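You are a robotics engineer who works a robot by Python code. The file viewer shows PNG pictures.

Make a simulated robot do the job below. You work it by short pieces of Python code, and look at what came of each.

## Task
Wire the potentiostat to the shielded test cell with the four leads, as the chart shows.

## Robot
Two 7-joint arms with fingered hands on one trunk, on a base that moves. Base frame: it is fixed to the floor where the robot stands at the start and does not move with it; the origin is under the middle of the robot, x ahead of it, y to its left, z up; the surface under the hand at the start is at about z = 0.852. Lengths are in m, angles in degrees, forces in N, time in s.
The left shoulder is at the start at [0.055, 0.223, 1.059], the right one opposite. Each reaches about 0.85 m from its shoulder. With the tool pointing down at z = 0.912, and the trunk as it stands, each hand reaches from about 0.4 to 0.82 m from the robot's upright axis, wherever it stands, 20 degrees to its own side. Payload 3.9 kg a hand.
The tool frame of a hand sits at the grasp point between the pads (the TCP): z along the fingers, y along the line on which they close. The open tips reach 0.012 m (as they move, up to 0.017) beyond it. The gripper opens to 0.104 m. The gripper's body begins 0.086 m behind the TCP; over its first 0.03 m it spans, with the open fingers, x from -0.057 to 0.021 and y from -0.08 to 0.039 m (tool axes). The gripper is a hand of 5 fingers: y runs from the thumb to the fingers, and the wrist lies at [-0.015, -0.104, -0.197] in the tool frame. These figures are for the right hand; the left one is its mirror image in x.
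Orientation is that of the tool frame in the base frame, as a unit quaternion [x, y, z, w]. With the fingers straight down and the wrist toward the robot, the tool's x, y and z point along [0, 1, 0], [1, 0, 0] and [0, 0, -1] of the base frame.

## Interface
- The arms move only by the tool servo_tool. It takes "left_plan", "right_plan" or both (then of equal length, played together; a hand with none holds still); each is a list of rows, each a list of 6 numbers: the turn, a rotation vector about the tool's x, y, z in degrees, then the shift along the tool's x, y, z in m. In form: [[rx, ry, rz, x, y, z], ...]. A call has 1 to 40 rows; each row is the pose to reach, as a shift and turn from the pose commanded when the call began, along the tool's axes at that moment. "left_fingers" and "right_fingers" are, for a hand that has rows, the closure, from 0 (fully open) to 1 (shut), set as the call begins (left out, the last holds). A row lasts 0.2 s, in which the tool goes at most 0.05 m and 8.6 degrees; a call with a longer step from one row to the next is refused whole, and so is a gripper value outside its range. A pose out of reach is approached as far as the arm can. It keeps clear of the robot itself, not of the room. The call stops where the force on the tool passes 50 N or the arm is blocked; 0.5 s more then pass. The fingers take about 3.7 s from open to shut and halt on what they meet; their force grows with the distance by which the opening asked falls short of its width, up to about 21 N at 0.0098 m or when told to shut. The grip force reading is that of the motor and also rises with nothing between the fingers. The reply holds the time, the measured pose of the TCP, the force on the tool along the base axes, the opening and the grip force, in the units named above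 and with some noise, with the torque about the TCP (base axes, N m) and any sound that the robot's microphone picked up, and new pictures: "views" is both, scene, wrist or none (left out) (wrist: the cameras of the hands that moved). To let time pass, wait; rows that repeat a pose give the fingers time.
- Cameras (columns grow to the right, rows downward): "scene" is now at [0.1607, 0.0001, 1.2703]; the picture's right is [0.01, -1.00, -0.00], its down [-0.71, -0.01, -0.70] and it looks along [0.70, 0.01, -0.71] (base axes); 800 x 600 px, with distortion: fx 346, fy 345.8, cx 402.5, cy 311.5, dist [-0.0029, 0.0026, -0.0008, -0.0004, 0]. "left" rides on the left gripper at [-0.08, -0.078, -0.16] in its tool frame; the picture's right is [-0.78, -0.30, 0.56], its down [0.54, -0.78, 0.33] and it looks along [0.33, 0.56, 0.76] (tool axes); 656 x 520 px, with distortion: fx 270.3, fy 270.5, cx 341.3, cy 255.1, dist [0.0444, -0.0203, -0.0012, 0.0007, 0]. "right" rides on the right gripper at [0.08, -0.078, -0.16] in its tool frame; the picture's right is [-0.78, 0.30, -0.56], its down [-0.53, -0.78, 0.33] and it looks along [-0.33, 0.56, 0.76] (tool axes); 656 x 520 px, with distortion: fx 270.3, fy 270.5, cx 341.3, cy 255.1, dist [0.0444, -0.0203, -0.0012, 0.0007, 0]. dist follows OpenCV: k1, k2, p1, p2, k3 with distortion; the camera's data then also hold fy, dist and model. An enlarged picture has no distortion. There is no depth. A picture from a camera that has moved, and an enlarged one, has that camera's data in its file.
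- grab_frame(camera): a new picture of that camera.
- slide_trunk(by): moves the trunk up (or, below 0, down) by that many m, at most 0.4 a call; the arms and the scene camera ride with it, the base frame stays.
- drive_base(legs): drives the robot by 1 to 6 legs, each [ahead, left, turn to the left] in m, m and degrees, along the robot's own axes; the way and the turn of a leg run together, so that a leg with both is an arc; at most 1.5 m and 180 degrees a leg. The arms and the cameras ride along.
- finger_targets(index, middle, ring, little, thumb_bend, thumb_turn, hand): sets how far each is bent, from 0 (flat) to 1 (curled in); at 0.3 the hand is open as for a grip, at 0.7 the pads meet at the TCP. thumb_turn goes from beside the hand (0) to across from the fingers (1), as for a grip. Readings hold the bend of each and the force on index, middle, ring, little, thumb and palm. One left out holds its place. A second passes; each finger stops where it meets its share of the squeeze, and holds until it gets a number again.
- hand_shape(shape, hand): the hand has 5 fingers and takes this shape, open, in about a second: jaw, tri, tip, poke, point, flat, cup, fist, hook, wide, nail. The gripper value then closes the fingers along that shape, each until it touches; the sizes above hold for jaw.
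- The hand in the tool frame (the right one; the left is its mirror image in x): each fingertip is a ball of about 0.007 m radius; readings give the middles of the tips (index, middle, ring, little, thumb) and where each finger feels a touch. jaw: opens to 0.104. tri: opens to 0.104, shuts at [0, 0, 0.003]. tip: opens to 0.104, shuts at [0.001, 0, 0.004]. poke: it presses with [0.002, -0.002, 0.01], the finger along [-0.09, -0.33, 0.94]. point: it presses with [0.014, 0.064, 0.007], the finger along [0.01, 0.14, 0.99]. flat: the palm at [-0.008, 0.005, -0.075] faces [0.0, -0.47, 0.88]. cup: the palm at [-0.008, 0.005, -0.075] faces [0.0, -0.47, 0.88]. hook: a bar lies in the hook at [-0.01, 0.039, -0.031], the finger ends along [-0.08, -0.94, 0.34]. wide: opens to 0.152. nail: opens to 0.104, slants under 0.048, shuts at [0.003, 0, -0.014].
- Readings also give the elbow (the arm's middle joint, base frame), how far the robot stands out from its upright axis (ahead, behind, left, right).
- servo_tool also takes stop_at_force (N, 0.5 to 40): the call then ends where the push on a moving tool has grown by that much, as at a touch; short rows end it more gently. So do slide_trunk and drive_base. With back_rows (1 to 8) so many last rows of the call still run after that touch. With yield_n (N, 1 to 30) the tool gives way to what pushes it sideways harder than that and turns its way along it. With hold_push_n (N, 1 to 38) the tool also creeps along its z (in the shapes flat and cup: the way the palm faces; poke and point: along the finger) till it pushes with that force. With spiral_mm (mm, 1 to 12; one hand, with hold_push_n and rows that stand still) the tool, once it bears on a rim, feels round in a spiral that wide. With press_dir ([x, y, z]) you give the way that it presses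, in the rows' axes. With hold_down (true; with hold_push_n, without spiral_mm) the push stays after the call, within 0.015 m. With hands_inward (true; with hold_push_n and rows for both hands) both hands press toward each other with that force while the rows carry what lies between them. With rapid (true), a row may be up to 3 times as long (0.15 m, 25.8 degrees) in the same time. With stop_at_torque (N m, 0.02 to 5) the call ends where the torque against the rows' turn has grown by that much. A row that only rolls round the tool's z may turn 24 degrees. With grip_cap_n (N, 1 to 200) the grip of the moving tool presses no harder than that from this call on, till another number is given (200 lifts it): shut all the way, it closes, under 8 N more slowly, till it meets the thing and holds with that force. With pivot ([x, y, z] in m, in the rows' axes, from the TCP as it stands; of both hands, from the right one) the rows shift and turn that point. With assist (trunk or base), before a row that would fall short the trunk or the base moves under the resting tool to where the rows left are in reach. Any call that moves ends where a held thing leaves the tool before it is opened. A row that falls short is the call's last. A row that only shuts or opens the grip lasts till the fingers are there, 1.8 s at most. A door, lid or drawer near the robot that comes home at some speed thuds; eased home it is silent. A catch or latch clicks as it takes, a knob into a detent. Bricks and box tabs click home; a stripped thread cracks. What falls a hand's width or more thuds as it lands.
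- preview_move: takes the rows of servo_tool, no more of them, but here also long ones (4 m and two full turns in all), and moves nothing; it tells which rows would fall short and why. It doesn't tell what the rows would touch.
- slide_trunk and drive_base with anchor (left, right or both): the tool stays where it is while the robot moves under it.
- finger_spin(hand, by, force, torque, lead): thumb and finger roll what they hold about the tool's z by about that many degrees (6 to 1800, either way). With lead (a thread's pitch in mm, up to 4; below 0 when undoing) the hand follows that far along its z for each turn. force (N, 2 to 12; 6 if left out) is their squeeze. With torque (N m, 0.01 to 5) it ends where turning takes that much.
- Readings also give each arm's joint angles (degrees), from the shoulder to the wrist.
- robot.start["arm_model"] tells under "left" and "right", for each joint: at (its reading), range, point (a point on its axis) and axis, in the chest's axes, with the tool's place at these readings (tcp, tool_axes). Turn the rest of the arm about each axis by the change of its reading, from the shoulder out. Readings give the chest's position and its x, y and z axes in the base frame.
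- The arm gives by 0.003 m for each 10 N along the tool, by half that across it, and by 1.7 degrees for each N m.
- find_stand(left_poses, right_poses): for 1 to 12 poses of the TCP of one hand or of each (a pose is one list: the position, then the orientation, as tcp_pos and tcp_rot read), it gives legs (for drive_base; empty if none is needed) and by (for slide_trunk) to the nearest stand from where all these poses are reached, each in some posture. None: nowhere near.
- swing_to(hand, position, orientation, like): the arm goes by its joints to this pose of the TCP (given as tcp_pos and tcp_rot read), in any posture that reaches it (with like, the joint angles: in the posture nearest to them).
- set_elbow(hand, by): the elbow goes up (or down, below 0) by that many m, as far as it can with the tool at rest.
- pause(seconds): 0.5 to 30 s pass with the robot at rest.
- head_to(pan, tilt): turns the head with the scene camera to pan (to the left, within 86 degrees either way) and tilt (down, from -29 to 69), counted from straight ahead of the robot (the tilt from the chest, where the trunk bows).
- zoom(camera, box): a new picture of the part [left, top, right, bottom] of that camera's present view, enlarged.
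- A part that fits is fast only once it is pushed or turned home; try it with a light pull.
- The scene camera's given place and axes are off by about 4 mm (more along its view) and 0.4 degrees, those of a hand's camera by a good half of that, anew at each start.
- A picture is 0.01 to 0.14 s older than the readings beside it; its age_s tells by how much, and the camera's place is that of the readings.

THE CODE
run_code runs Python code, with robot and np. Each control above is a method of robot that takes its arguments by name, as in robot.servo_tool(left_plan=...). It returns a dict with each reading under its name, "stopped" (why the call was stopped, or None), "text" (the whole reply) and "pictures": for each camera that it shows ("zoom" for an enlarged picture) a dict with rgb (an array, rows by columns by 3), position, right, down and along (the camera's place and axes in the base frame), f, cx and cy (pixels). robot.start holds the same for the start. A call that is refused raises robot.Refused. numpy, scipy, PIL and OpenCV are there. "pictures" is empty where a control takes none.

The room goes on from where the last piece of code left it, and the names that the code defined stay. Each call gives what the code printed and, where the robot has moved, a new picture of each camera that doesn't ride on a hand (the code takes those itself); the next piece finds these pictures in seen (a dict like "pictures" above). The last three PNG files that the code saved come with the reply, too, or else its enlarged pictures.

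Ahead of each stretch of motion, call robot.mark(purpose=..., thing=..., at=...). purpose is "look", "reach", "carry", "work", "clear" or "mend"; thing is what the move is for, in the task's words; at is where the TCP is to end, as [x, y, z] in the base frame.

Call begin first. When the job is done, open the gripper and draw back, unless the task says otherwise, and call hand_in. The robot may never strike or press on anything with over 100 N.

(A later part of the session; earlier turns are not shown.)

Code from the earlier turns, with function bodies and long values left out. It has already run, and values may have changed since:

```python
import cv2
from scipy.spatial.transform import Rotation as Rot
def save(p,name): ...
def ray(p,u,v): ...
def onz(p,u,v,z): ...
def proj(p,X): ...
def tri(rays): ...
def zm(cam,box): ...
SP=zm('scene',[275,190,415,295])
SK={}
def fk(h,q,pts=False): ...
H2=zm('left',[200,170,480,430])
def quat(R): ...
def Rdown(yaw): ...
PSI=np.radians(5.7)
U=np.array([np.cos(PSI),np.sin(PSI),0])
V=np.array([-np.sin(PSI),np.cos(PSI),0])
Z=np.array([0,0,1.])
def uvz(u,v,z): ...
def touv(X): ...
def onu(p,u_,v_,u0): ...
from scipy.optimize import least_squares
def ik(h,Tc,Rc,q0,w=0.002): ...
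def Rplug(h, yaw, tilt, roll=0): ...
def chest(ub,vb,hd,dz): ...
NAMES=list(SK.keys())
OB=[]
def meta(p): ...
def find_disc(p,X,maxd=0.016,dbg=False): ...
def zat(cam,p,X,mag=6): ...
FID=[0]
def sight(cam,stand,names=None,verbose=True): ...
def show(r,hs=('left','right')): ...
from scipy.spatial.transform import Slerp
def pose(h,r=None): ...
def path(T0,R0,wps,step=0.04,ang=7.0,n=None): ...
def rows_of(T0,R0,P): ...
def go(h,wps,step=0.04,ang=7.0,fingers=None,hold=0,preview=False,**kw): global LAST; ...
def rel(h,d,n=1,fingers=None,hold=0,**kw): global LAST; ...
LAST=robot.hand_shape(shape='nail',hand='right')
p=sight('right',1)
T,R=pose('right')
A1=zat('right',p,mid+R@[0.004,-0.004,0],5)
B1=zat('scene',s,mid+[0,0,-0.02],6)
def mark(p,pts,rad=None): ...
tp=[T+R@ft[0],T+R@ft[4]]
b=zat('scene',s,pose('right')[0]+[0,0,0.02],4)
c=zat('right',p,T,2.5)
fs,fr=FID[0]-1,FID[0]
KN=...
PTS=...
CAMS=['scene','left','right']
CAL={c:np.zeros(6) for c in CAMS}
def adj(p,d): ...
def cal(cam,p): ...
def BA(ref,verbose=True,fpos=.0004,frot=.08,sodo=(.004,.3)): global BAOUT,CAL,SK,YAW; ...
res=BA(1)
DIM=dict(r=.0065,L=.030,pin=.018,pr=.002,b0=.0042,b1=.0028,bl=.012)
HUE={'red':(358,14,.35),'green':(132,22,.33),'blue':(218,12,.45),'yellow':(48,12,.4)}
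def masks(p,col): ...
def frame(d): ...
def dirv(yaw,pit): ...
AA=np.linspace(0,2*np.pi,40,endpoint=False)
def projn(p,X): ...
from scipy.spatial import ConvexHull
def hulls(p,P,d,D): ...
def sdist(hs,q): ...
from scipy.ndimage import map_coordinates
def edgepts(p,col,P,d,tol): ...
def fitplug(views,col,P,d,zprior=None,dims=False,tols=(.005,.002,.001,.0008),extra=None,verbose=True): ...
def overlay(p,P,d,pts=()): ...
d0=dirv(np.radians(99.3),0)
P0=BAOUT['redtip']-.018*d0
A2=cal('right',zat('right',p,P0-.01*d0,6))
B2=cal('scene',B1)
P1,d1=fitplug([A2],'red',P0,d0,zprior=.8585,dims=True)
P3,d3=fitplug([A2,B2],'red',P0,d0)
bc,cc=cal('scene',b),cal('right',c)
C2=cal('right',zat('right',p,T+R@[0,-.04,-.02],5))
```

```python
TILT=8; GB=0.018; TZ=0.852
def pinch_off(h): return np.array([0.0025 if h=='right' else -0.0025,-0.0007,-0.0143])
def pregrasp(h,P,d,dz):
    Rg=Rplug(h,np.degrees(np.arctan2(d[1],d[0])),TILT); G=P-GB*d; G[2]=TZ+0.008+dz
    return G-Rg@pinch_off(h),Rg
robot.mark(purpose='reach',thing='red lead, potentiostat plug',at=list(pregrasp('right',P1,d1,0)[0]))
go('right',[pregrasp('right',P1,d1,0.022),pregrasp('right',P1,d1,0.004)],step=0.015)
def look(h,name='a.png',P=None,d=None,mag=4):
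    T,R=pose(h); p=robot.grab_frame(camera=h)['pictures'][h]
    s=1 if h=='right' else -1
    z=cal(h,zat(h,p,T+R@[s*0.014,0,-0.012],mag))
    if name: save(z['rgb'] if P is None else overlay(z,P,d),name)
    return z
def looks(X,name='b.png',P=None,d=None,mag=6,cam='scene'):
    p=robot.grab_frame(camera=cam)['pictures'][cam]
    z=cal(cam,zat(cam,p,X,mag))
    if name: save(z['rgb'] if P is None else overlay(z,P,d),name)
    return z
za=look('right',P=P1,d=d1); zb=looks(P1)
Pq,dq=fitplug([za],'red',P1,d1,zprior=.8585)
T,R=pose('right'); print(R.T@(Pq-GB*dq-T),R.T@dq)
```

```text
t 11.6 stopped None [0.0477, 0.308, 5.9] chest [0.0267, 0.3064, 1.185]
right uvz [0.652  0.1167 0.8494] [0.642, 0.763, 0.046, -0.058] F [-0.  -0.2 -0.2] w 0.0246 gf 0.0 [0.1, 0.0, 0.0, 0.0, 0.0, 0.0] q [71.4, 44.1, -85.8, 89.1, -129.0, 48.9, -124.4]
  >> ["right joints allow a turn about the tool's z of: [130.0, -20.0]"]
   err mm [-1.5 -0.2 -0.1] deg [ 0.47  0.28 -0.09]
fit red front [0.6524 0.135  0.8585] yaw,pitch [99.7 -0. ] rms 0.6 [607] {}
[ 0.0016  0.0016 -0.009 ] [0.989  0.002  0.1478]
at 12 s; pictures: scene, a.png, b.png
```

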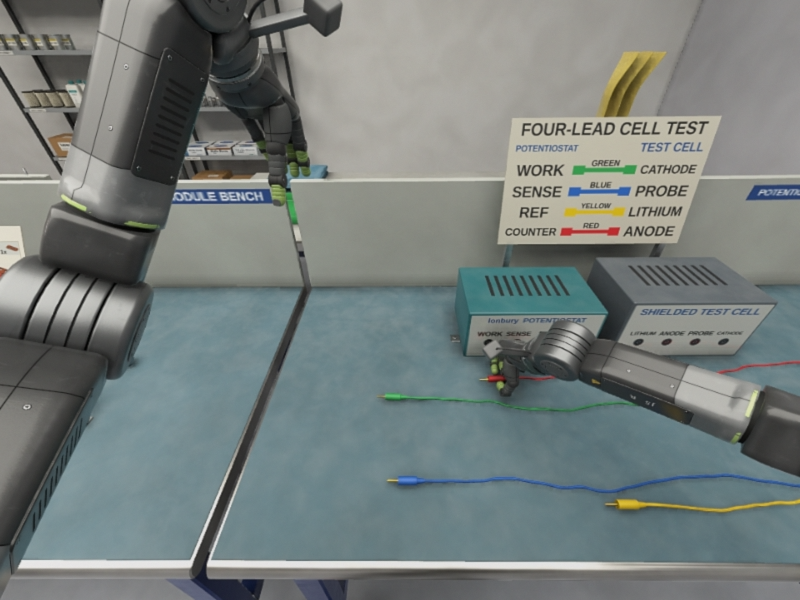

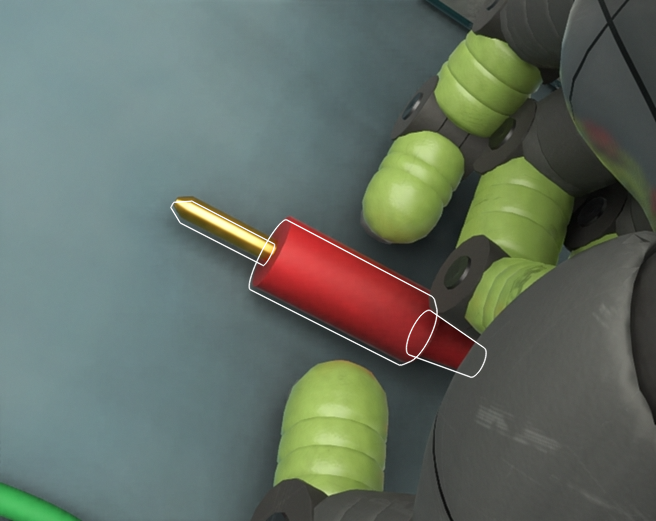

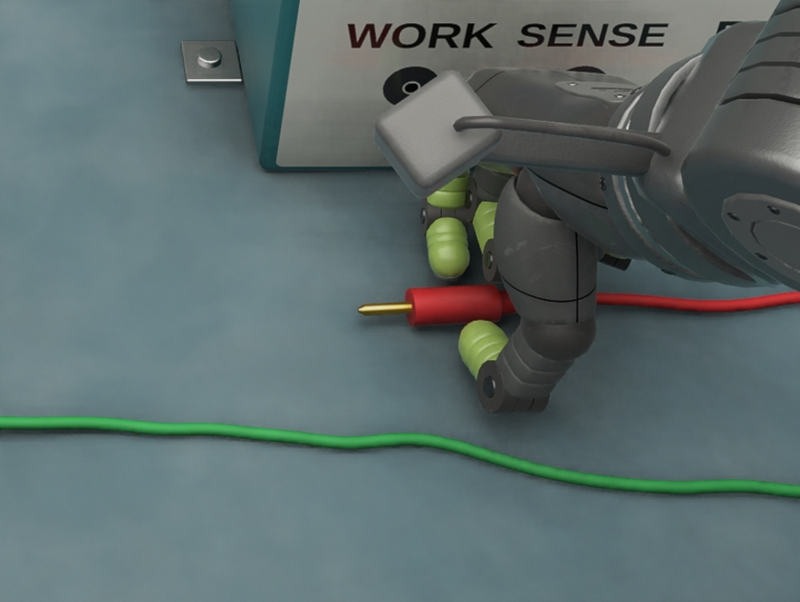

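```python
T,R=pose('right'); dn=[float(x) for x in R.T@(-Z)]
e=(Pq-GB*dq)-(T+R@pinch_off('right')); e=touv(e); e[2]=0; print(e)
rel('right',e,n=1,hold=5,hold_push_n=3,press_dir=dn)
print(LAST['right_fingertips'])
```

```text
[0.0023 0.     0.    ]
t 13.3 stopped None [0.0477, 0.308, 5.9] chest [0.0261, 0.3064, 1.185]
right uvz [0.6534 0.117  0.8448] [0.642, 0.764, 0.045, -0.054] F [-1.1  0.3  3. ] w 0.0245 gf 0.1 [1.2, 0.0, 0.0, 0.1, 1.8, 0.0] q [71.2, 43.5, -85.9, 88.1, -129.4, 48.6, -124.6]
  >> ['left_mean force: [0.09, -0.06, 0.15]', 'right_mean force: [-0.32, -0.24, 1.48]', 'right_touch: [[0.0008, 0.0192, -0.0069], -, -, -, [-0.0022, -0.022, -0.0076]]', "right joints allow a turn about the tool's z of: [120.0, -20.0]"]
[[0.0024, 0.0183, -0.0139], [-0.0094, -0.005, -0.0473], [-0.0252, -0.0065, -0.0545], [-0.0362, -0.0088, -0.0623], [0.0027, -0.0197, -0.0153]]
at 13 s; pictures: scene
```

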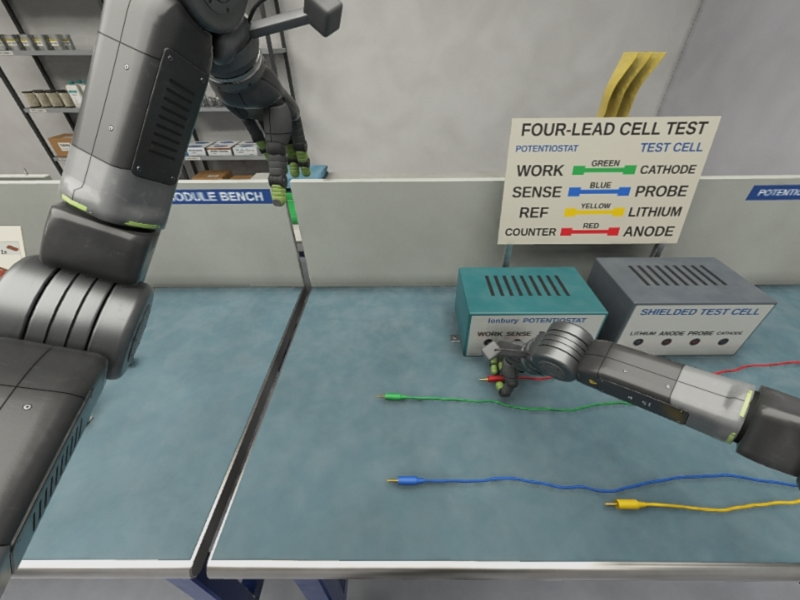

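```python
rel('right',[0,0,0],n=1,hold=2,fingers=1.0,grip_cap_n=5,hold_push_n=3,press_dir=dn)
print(LAST['right_fingertips'])
za=look('right'); zb=looks(P1)
Pq,dq=fitplug([za,zb],'red',Pq,dq)
T,R=pose('right'); print(R.T@(Pq-GB*dq-T),R.T@dq)
```

```text
t 15.2 stopped None [0.0477, 0.308, 5.9] chest [0.0263, 0.3065, 1.185]
right uvz [0.6545 0.1169 0.845 ] [0.642, 0.764, 0.045, -0.054] F [ 0.7 -0.7  2.4] w 0.0095 gf 4.7 [5.5, 0.0, 0.0, 0.0, 5.6, 0.1] q [71.2, 43.5, -85.9, 88.1, -129.5, 48.6, -124.5]
  >> ['left_mean force: [-0.05, -0.04, -0.39]', 'right_mean force: [0.17, -0.12, 2.73]', 'right_touch: [[0.0027, 0.007, -0.0133], -, -, -, [0.0024, -0.0065, -0.014]]', "right joints allow a turn about the tool's z of: [120.0, -20.0]"]
[[0.0037, 0.0103, -0.0141], [-0.0076, -0.0039, -0.0544], [-0.0254, -0.0067, -0.0625], [-0.0362, -0.0081, -0.0678], [0.0035, -0.012, -0.0154]]
fit red front [0.6547 0.1349 0.8549] yaw,pitch [99.1 -4. ] rms 0.78 [470, 150] {}
[ 0.0016  0.0013 -0.011 ] [0.9777 0.014  0.2095]
at 15 s; pictures: scene, a.png, b.png
```

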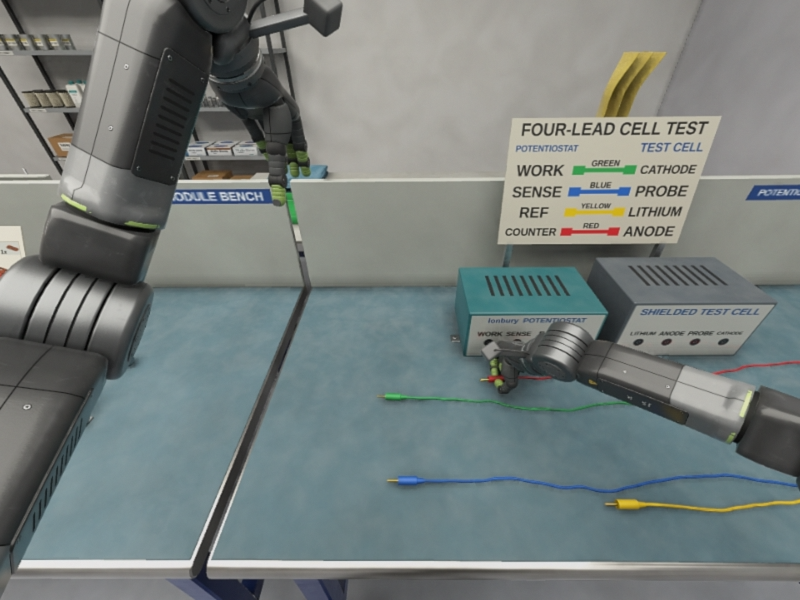

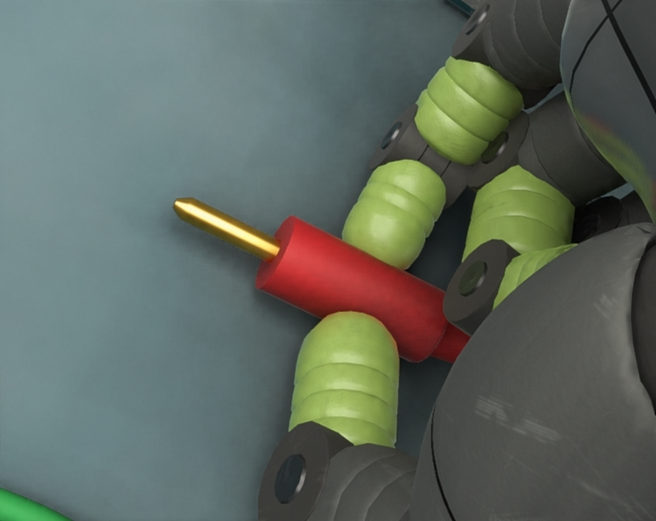

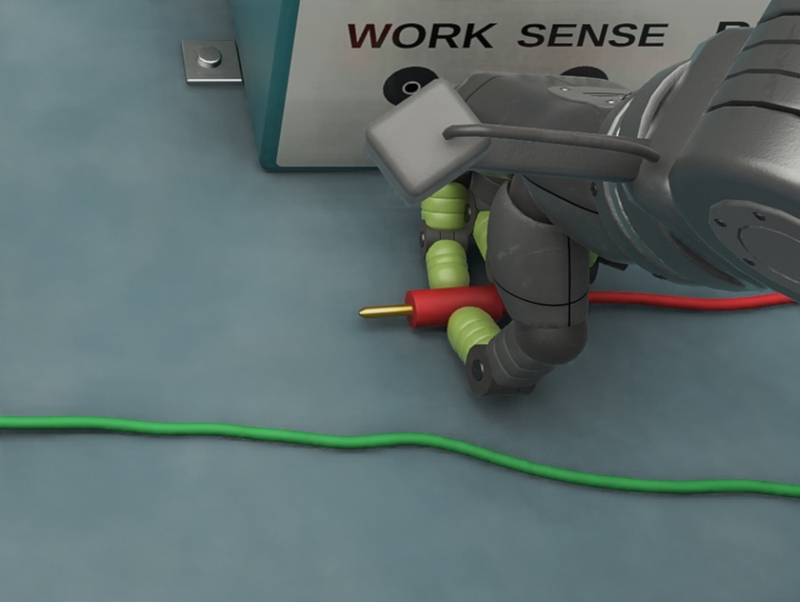

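```python
robot.mark(purpose='carry',thing='red lead to COUNTER',at=list(SK['COUNTER']-0.02*U-[0,0,.013]))
rel('right',[0,0,0.048],n=6,fingers=1.0,grip_cap_n=14)
print(LAST['right_fingertips'])
T,R=pose('right')
Pg=T+R@np.array([0.0195,0,-0.0105]); dg=R@np.array([.99,0,.14])
za=look('right',None,mag=5); zb=looks(Pg,None)
Pq,dq=fitplug([za,zb],'red',Pg,dg); print(R.T@(Pq-GB*dq-T),R.T@dq,R.T@(Pq+.018*dq-T))
def ovq(z,col,P,d,name,tol=.0008):
    im=overlay(z,P,d)
    for q in edgepts(z,col,P,d,tol): im[int(round(q[1])),int(round(q[0]))]=(0,0,255)
    save(im,name)
ovq(za,'red',Pq,dq,'a.png'); ovq(zb,'red',Pq,dq,'b.png')
Pm,dm=fitplug([za],'red',Pg,dg); print(R.T@(Pm-GB*dm-T),R.T@dm,R.T@(Pm+.018*dm-T))
```

```text
t 16.9 stopped None [0.0477, 0.308, 5.9] chest [0.0266, 0.3064, 1.185]
right uvz [0.6548 0.1167 0.8895] [0.642, 0.764, 0.045, -0.055] F [ 0.3 -0.7 -0.1] w 0.0062 gf 6.1 [7.2, 0.0, 0.1, 0.1, 7.0, 0.1] q [75.4, 45.1, -84.4, 91.4, -125.4, 53.3, -126.1]
  >> ['right_touch: [[0.0039, 0.0043, -0.0129], -, -, -, [0.0027, -0.0078, -0.0138]]', "right joints allow a turn about the tool's z of: [130.0, -20.0]"]
[[0.0036, 0.0086, -0.0129], [-0.0074, -0.002, -0.0596], [-0.0245, -0.004, -0.0664], [-0.0374, -0.0056, -0.0714], [0.0032, -0.0127, -0.0148]]
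fit red front [0.6527 0.135  0.9036] yaw,pitch [98.8 -5.1] rms 0.59 [634, 61] {}
[ 0.0026 -0.0012 -0.0155] [0.9733 0.0198 0.2287] [ 0.0377 -0.0005 -0.0073]
fit red front [0.6524 0.135  0.9043] yaw,pitch [99.5 -3.6] rms 0.51 [635] {}
[ 0.0027 -0.0013 -0.0157] [0.9792 0.0077 0.2029] [ 0.0379 -0.001  -0.0084]
at 17 s; pictures: scene, a.png, b.png
```

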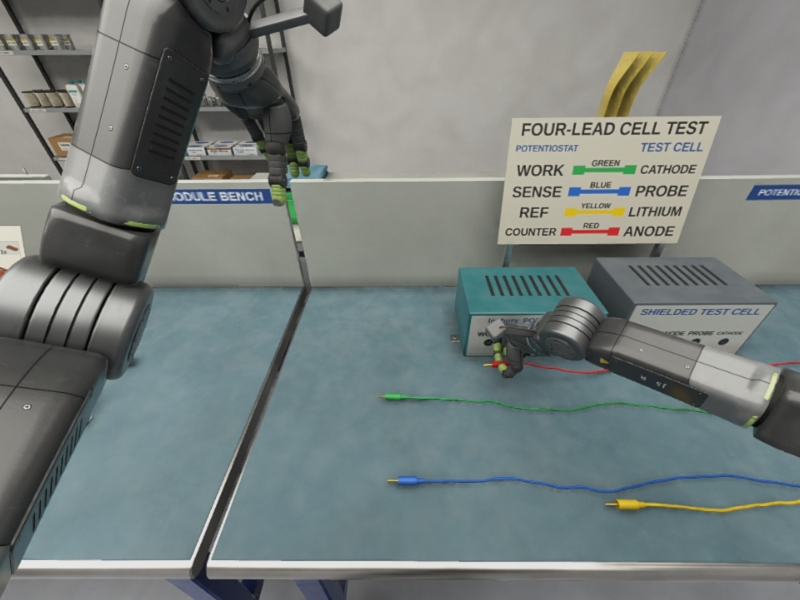

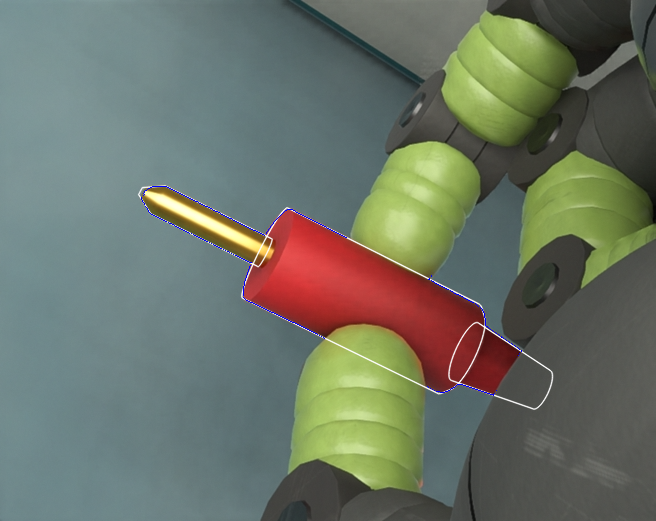

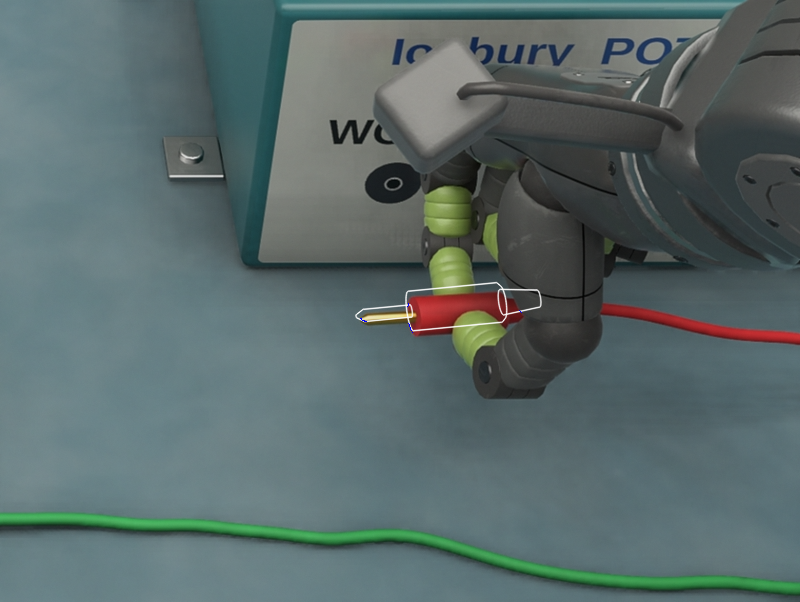

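```python
def Raxes(x,z):
    x=np.array(x,float);z=np.array(z,float);return np.array([x,np.cross(z,x),z]).T
def insert_pose(h,name,tip_t,d_t,gap,roll=12):
    yaw=YAW[0 if NAMES.index(name)<4 else 1]; n=dirv(np.radians(yaw),0)
    R=Rplug(h,yaw,TILT,roll); dw=R@d_t/np.linalg.norm(d_t); ax=np.cross(dw,n)
    R=Rot.from_rotvec(ax/(np.linalg.norm(ax)+1e-12)*np.arcsin(np.linalg.norm(ax))).as_matrix()@R
    return SK[name]-gap*n-R@tip_t,R
tip_t=np.array([0.038,-0.0015,-0.009]); d_t=np.array([.987,0.01,.16])
Ti,Ri=insert_pose('right','COUNTER',tip_t,d_t,0.010)
T,R=pose('right')
def slerp(R0,R1,a): return Slerp([0,1],Rot.from_matrix([R0,R1]))(a).as_matrix()
WR=[(uvz(0.635,0.05,0.90),slerp(R,Ri,.4)),(Ti-0.02*U,slerp(R,Ri,.93)),(Ti,Ri)]
WL=[(uvz(0.655,0.465,0.955),Raxes(-Z,-V))]
def go2(WL,WR,step=.04,ang=7,preview=False,**kw):
    global LAST
    n=0
    while True:
        PLp=path(*pose('left'),WL,step,ang,n or None); PRp=path(*pose('right'),WR,step,ang,n or None)
        if len(PLp)==len(PRp): break
        n=max(len(PLp),len(PRp))
    a=dict(left_plan=rows_of(*pose('left'),PLp),right_plan=rows_of(*pose('right'),PRp))
    if preview: print(len(PLp),robot.preview_move(**a)['text']); return
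    LAST=robot.servo_tool(**a,**kw); show(LAST)
    for h,w in(('left',WL),('right',WR)):
        T,R=pose(h); print('   err mm',h,(touv(T-w[-1][0])*1000).round(1),'deg',touv(np.degrees(Rot.from_matrix(R@w[-1][1].T).as_rotvec())).round(2))
go2(WL,WR,preview=True)
def simarm(h,W,every=3):
    cp=np.array(LAST['chest position']); cR=np.array(LAST['chest axes']).T; q=LAST[h+'_joint angles']
    P=path(*pose(h),W)
    for i,(T,R) in enumerate(P):
        q,e,m=ik(h,cR.T@(T-cp),cR.T@R,q)
        if i%every==0 or i==len(P)-1:
            pts=fk(h,q,True)[2]; print(i,np.round(q),round(e,4),round(m),'elbow',touv(cp+cR@pts[3]).round(2),'wrist',touv(cp+cR@pts[5]).round(2))
simarm('left',WL); simarm('right',WR)
```

```text
17 every row is in reach
left fingertips at the last pose, as now bent (base frame): [[0.663, 0.53, 0.962], [0.664, 0.529, 0.945], [0.664, 0.533, 0.928], [0.66, 0.552, 0.913], [0.546, 0.519, 0.956]]
right fingertips at the last pose, as now bent (base frame): [[0.68, 0.005, 0.895], [0.661, 0.004, 0.94], [0.643, 0.003, 0.944], [0.63, 0.002, 0.947], [0.676, 0.025, 0.901]]
0 [113.  30. -74.  74.  77. -92.  44.] 0.0001 23 elbow [0.37 0.67 1.29] wrist [0.55 0.48 1.45]
3 [109.  40. -80.  83.  85. -76.  51.] 0.0 39 elbow [0.35 0.72 1.27] wrist [0.55 0.53 1.39]
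6 [ 88.  48. -65.  90.  84. -64.  54.] 0.0 51 elbow [0.33 0.76 1.18] wrist [0.55 0.59 1.29]
9 [ 57.  46. -38.  91.  85. -54.  46.] 0.0 53 elbow [0.3  0.75 1.06] wrist [0.55 0.63 1.18]
12 [ 35.  31. -13.  85.  89. -55.  29.] 0.0 54 elbow [0.27 0.69 0.96] wrist [0.55 0.66 1.06]
15 [ 29.  20.  -2.  74.  98. -58.  14.] 0.0 43 elbow [0.25 0.64 0.92] wrist [0.55 0.66 0.96]
16 [ 28.  17.   0.  71. 100. -59.  10.] 0.0 40 elbow [0.25 0.62 0.91] wrist [0.55 0.66 0.94]
0 [  82.   46.  -94.   92. -124.   51. -119.] 0.0 40 elbow [ 0.33 -0.14  1.14] wrist [0.55 0.07 1.08]
3 [  82.   48.  -93.   96. -129.   59. -103.] 0.0 35 elbow [ 0.32 -0.15  1.14] wrist [0.53 0.06 1.09]
6 [  85.   50.  -96.   98. -129.   68.  -85.] 0.0 35 elbow [ 0.32 -0.16  1.15] wrist [0.53 0.05 1.1 ]
9 [  87.   50.  -99.   93. -126.   74.  -71.] 0.0 38 elbow [ 0.32 -0.16  1.16] wrist [0.55 0.03 1.1 ]
12 [  88.   48. -101.   84. -121.   77.  -61.] 0.0 38 elbow [ 0.33 -0.15  1.17] wrist [0.58 0.01 1.09]
15 [  89.   42. -104.   73. -114.   81.  -53.] 0.0 34 elbow [ 0.35 -0.13  1.17] wrist [0.61 0.01 1.09]
16 [  89.   39. -104.   68. -112.   81.  -53.] 0.0 34 elbow [ 0.36 -0.11  1.17] wrist [0.63 0.01 1.09]
at 17 s; pictures: scene
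```

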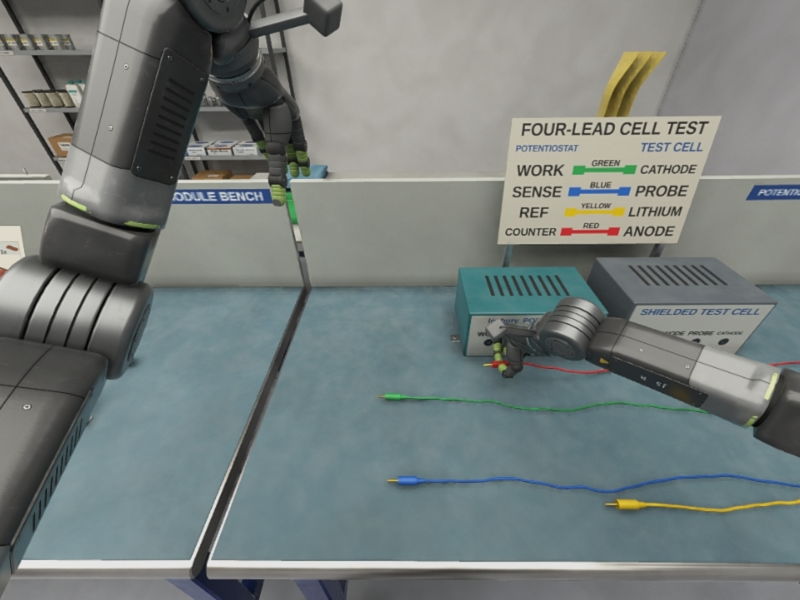

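```python
a=np.radians(25)
WL=[(uvz(0.665,0.47,0.955),Raxes(np.sin(a)*V-np.cos(a)*Z,-np.cos(a)*V-np.sin(a)*Z))]
go2(WL,WR)
print(touv(np.array(LAST['left_elbow'])),LAST['right_fingertips'])
pl=sight('left',1); sight('scene',1); pr=sight('right',1)
T,R=pose('right')
za=look('right','a.png',mag=4); zl=looks(SK['COUNTER']-0.02*U,'b.png',cam='left'); zb=looks(SK['COUNTER']-0.02*U,'c.png')
```

```text
t 21.7 stopped None [0.0477, 0.308, 5.9] chest [0.0261, 0.3068, 1.1855]
left uvz [0.6639 0.4696 0.9559] [0.566, 0.627, -0.359, 0.398] F [ 0.7 -0.5 -0.2] w 0.1037 gf 0.1 [0.0, 0.0, 0.0, 0.0, 0.1, 0.0] q [33.2, 24.6, -7.8, 80.3, 78.9, -60.3, 21.7]
right uvz [ 0.6767 -0.05    0.8824] [0.99, 0.052, 0.076, -0.107] F [-0.5  0.7 -1.7] w 0.0062 gf 6.4 [7.1, 0.0, 0.0, 0.0, 7.0, 0.1] q [74.3, 39.3, -76.1, 68.4, -129.6, 91.8, -59.2]
  >> ['right_touch: [[0.004, 0.0047, -0.0133], -, -, -, [0.0032, -0.008, -0.0144]]', "left joints allow a turn about the tool's z of: [70.0, -120.0]", "right joints allow a turn about the tool's z of: [50.0, -90.0]"]
   err mm left [-1.1 -0.4  0.9] deg [ 0.21 -0.02  0.17]
   err mm right [ 1.3  1.7 -0.3] deg [-0.22 -0.17  0.24]
[0.2674 0.6589 0.9423] [[0.0036, 0.0086, -0.0129], [-0.0074, -0.002, -0.0596], [-0.0245, -0.004, -0.0664], [-0.0374, -0.0056, -0.0714], [0.0032, -0.0127, -0.0148]]
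left [('WORK', 0.91), ('SENSE', 0.91), ('REF', 0.87)]
scene [('WORK', 0.95), ('SENSE', 0.95), ('REF', 0.95)]
right []
at 22 s; pictures: scene, a.png, b.png, c.png
```

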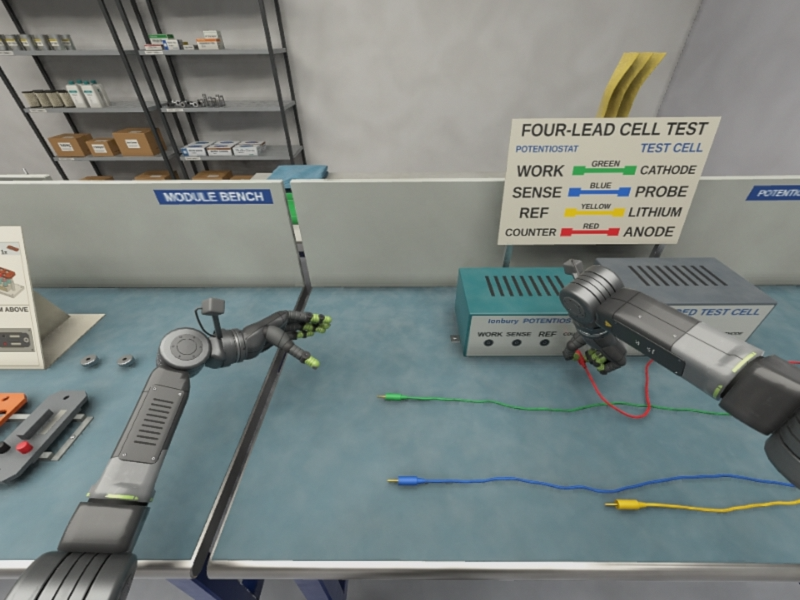

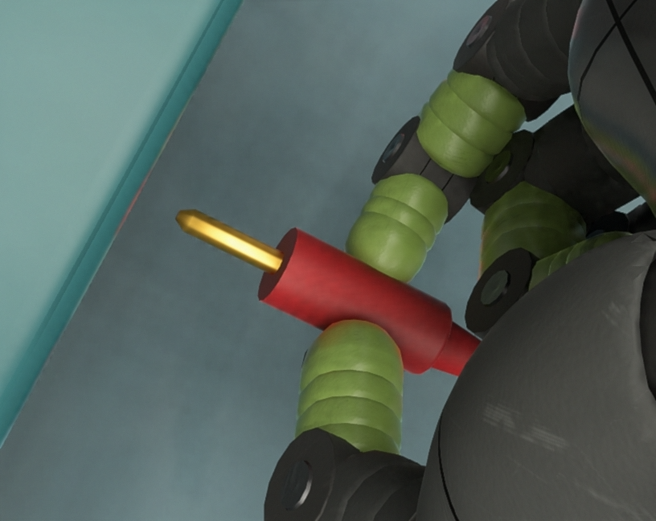

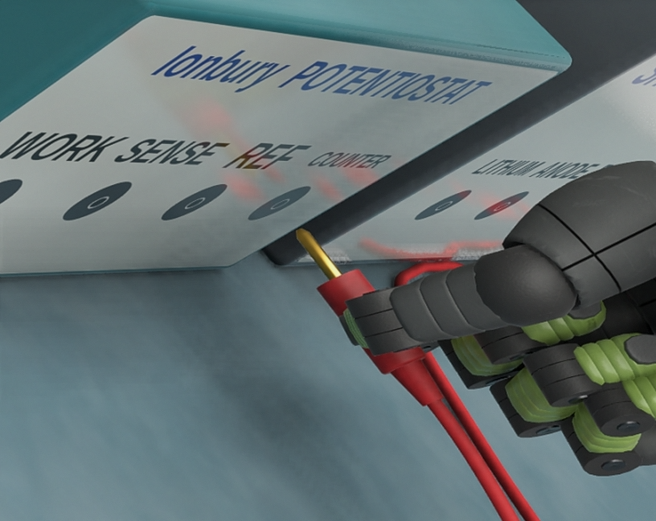

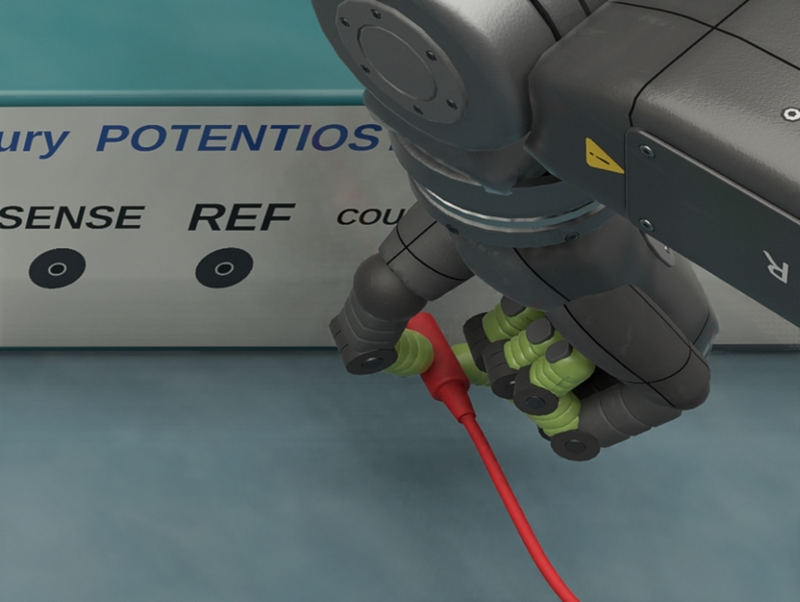

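```python
res=BA(1)
def raw_look(cam,X,mag):
    p=robot.grab_frame(camera=cam)['pictures'][cam]; return cal(cam,zat(cam,p,X,mag))
USED=set()
def refine(z,verbose=True):
    e=[];h,w=z['rgb'].shape[:2]
    for n in NAMES:
        c=proj(z,SK[n])
        if n in USED or not(0<c[0]<w and 0<c[1]<h): continue
        f=find_disc(z,SK[n],.004)
        if f is not None: e.append(f[0]-c)
    if verbose: print('refine px',np.round(e,1).tolist())
    if e:
        m=np.median(e,0); z=dict(z); z['cx']+=m[0]; z['cy']+=m[1]
    return z
def other(h): return 'left' if h=='right' else 'right'
def measure(h,col,name,tip_t,d_t,use_scene=True,pics=True):
    T,R=pose(h); s=1 if h=='right' else -1
    n=dirv(np.radians(YAW[0 if NAMES.index(name)<4 else 1]),0); l=np.cross(Z,n); B=np.array([n,l,Z])
    d=R@d_t; d/=np.linalg.norm(d); P=T+R@tip_t-.018*d
    za=raw_look(h,T+R@[s*.014,0,-.012],4); zl=refine(raw_look(other(h),SK[name]-.012*n,6)); zs=refine(raw_look('scene',SK[name]-.012*n,6))
    vs=[za,zl]+([zs] if use_scene else [])
    P,d=fitplug(vs,col,P,d,tols=(.005,.003,.002,.0015,.001))
    tip=P+.018*d
    print('tip-socket mm (in,left,up)',(B@(tip-SK[name])*1000).round(2),'yaw,pitch off',np.degrees(B@d)[1:].round(1),'| tool tip',R.T@(tip-T),'dir',R.T@d,'pinch',R.T@(P-GB*d-T))
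    if pics:
        for z,nm in zip((za,zl,zs),'abc'): ovq(z,col,P,d,nm+'.png',.001)
    global MV; MV=(za,zl,zs,P,d)
    return R.T@(tip-T),R.T@d
tip_t,d_t=measure('right','red','COUNTER',tip_t,d_t)
```

```text
rms [0.33, 0.29, 0.74, 0.08, 0.44]
scene [ 2.6 -4.2  3.5] [-0.09 -0.33  0.31] sd [1.2 1.9 1.1] [0.15 0.1  0.09]
left [1.1 1.6 0.7] [-0.02 -0.    0.06] sd [1.  1.  1.1] [0.11 0.1  0.12]
right [ 2.7 -1.5  1.3] [-0.2   0.1   0.11] sd [0.5 0.6 1.1] [0.12 0.09 0.1 ]
WORK [0.7213 0.127  0.8957] LITH [ 0.7233 -0.1938  0.8957] yaw [6.0663 6.059 ] pitch 0.060130204163044085 sd [1.0387 0.5993 0.9804]
stands [[-0.0636  0.559  -0.0046]]
{'redtip': array([0.6505, 0.1523, 0.8575])}
refine px [[1.0, 1.4], [0.9, 1.4]]
refine px [[0.4, -0.4], [0.4, -0.5]]
fit red front [ 0.6936 -0.0513  0.8955] yaw,pitch [7.8 2.2] rms 0.69 [512, 252, 104] {}
tip-socket mm (in,left,up) [-10.9    2.77   0.43] yaw,pitch off [1.7 2.2] | tool tip [ 0.0366 -0.0013 -0.0078] dir [ 0.9912 -0.0218  0.1309] pinch [ 0.0009 -0.0006 -0.0125]
at 22 s; pictures: a.png, b.png, c.png
```

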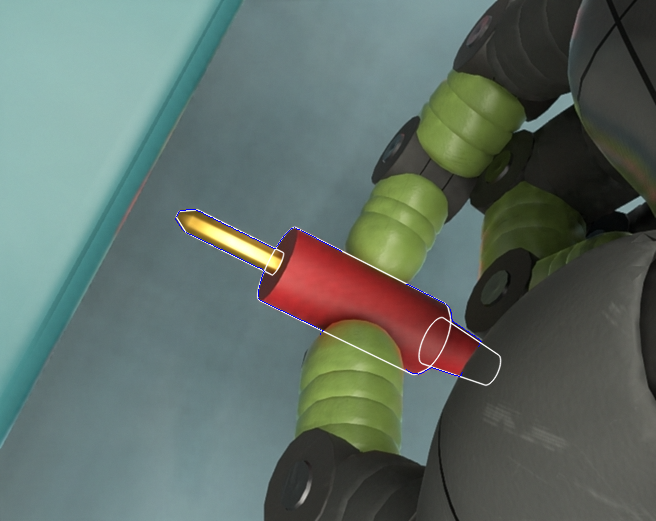

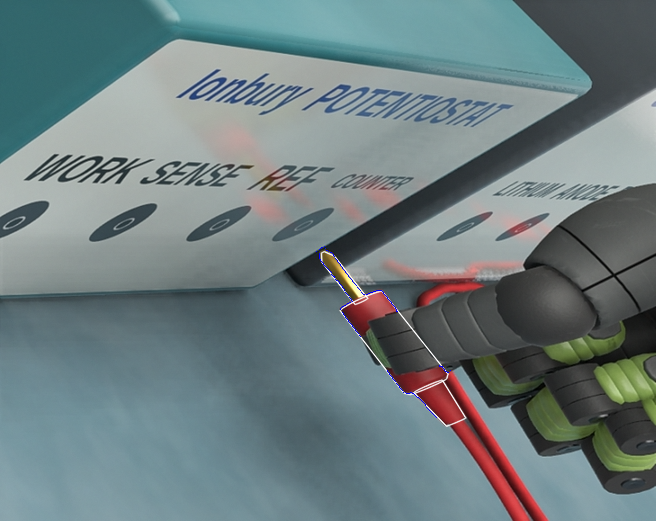

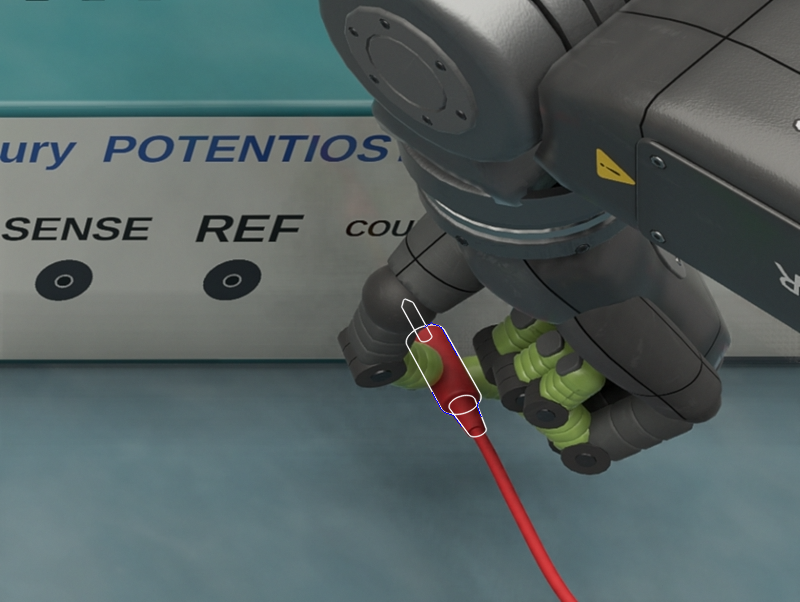

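```python
go('right',[insert_pose('right','COUNTER',tip_t,d_t,0.002)],step=.005,hold=1)
tip_t,d_t=measure('right','red','COUNTER',tip_t,d_t)
```

```text
t 22.6 stopped None [0.0477, 0.308, 5.9] chest [0.0243, 0.3066, 1.1877]
right uvz [ 0.6839 -0.0524  0.8834] [0.992, 0.031, 0.058, -0.107] F [0.2 0.6 0.6] w 0.0069 gf 6.6 [7.4, 0.0, 0.0, 0.1, 7.6, 0.0] q [75.6, 36.0, -76.2, 61.3, -128.5, 92.9, -61.6]
  >> ['right_touch: [[0.0043, 0.0048, -0.0142], -, -, -, [0.0027, -0.0082, -0.0142]]', "right joints allow a turn about the tool's z of: [40.0, -90.0]"]
   err mm [-1.3 -0.8  0.1] deg [ 0.06  0.11 -0.43]
refine px [[1.1, 1.1], [1.0, 1.2]]
refine px [[0.3, -0.5], [0.4, -0.5]]
fit red front [ 0.7021 -0.0556  0.8954] yaw,pitch [ 3.7 -0.5] rms 0.83 [322, 251, 114] {}
tip-socket mm (in,left,up) [-2.41 -2.84 -0.52] yaw,pitch off [-2.3 -0.5] | tool tip [ 0.0375  0.0005 -0.0075] dir [0.9913 0.0124 0.1314] pinch [ 0.0018  0.     -0.0123]
at 23 s; pictures: scene, a.png, b.png, c.png
```

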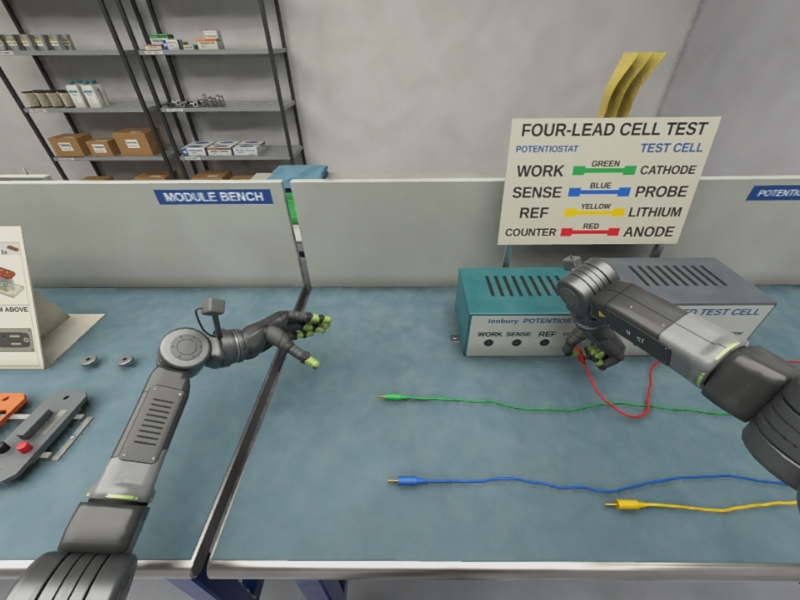

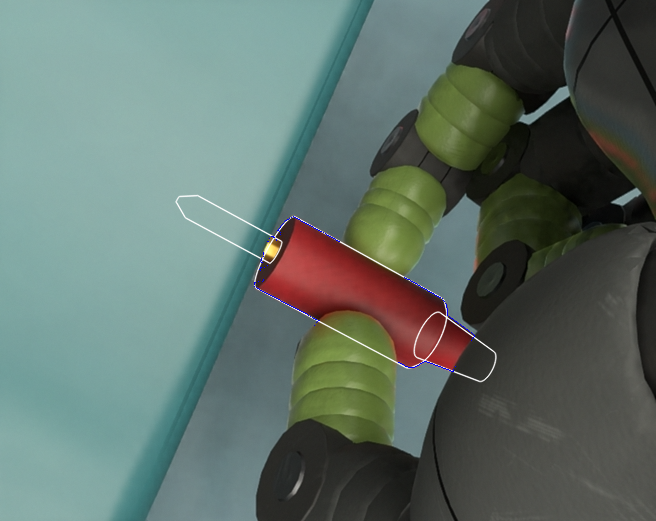

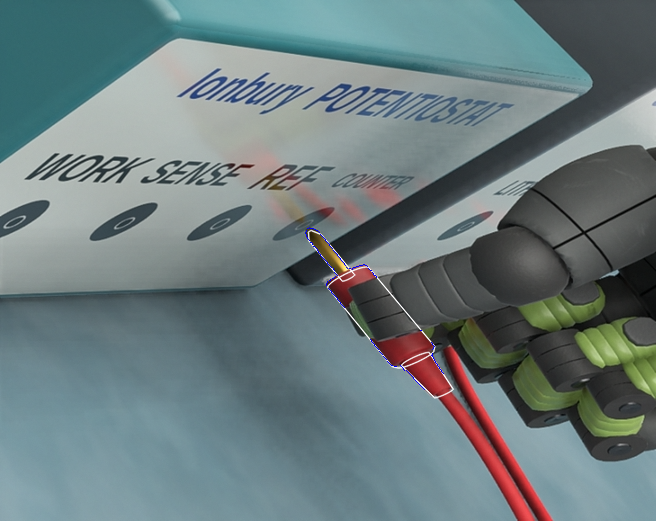

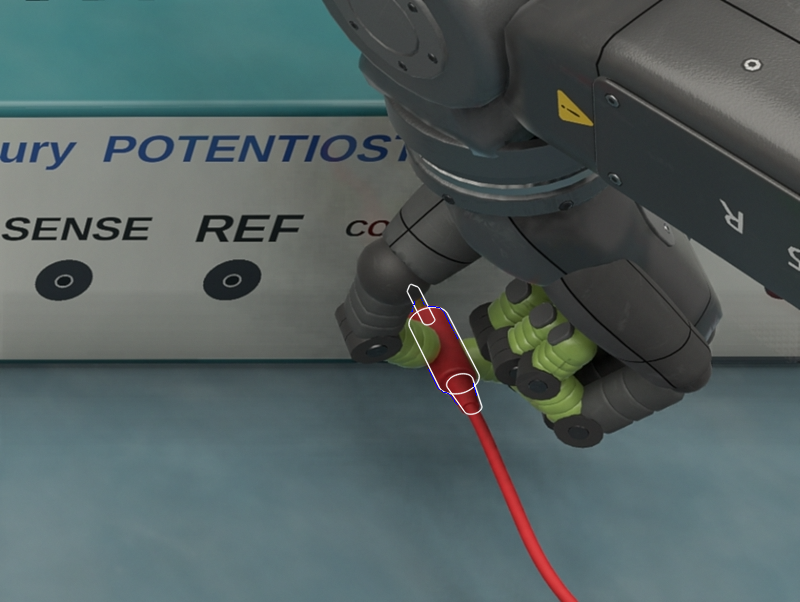

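```python
rel('right',[0.001,0.0026,0.0005],n=1,hold=1)
tip_t,d_t=measure('right','red','COUNTER',tip_t,d_t)
print(LAST['right_fingertips'])
def crop(z,X,name,half=60,k=6):
    c=proj(z,X).round().astype(int); im=z['rgb'][max(0,c[1]-half):c[1]+half,max(0,c[0]-half):c[0]+half]
    save(cv2.resize(im,None,fx=k,fy=k,interpolation=cv2.INTER_CUBIC),name)
crop(MV[1],SK['COUNTER'],'b.png')
```

```text
t 24.0 stopped None [0.0477, 0.308, 5.9] chest [0.0243, 0.3066, 1.1877]
right uvz [ 0.6847 -0.051   0.8834] [0.992, 0.031, 0.058, -0.107] F [ 0.7 -0.5  0.5] w 0.0069 gf 6.3 [7.4, 0.0, 0.1, 0.0, 7.5, 0.0] q [75.7, 35.8, -76.2, 61.6, -128.5, 93.3, -61.3]
  >> ['right_touch: [[0.0038, 0.0048, -0.0132], -, -, -, [0.0025, -0.0074, -0.0146]]', "right joints allow a turn about the tool's z of: [30.0, -90.0]"]
refine px [[1.1, 1.4], [1.0, 1.5]]
refine px [[0.3, -0.5], [0.3, -0.5]]
fit red front [ 0.7017 -0.0518  0.8972] yaw,pitch [ 3.9 -0.5] rms 0.74 [329, 248, 124] {}
tip-socket mm (in,left,up) [-2.71  1.02  1.37] yaw,pitch off [-2.1 -0.5] | tool tip [ 0.0364 -0.0023 -0.009 ] dir [0.9914 0.0087 0.1307] pinch [ 0.0007 -0.0026 -0.0137]
[[0.0037, 0.0093, -0.014], [-0.0074, -0.002, -0.0596], [-0.0245, -0.004, -0.0664], [-0.0374, -0.0056, -0.0714], [0.0044, -0.0135, -0.015]]
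at 24 s; pictures: scene, a.png, c.png, b.png
```

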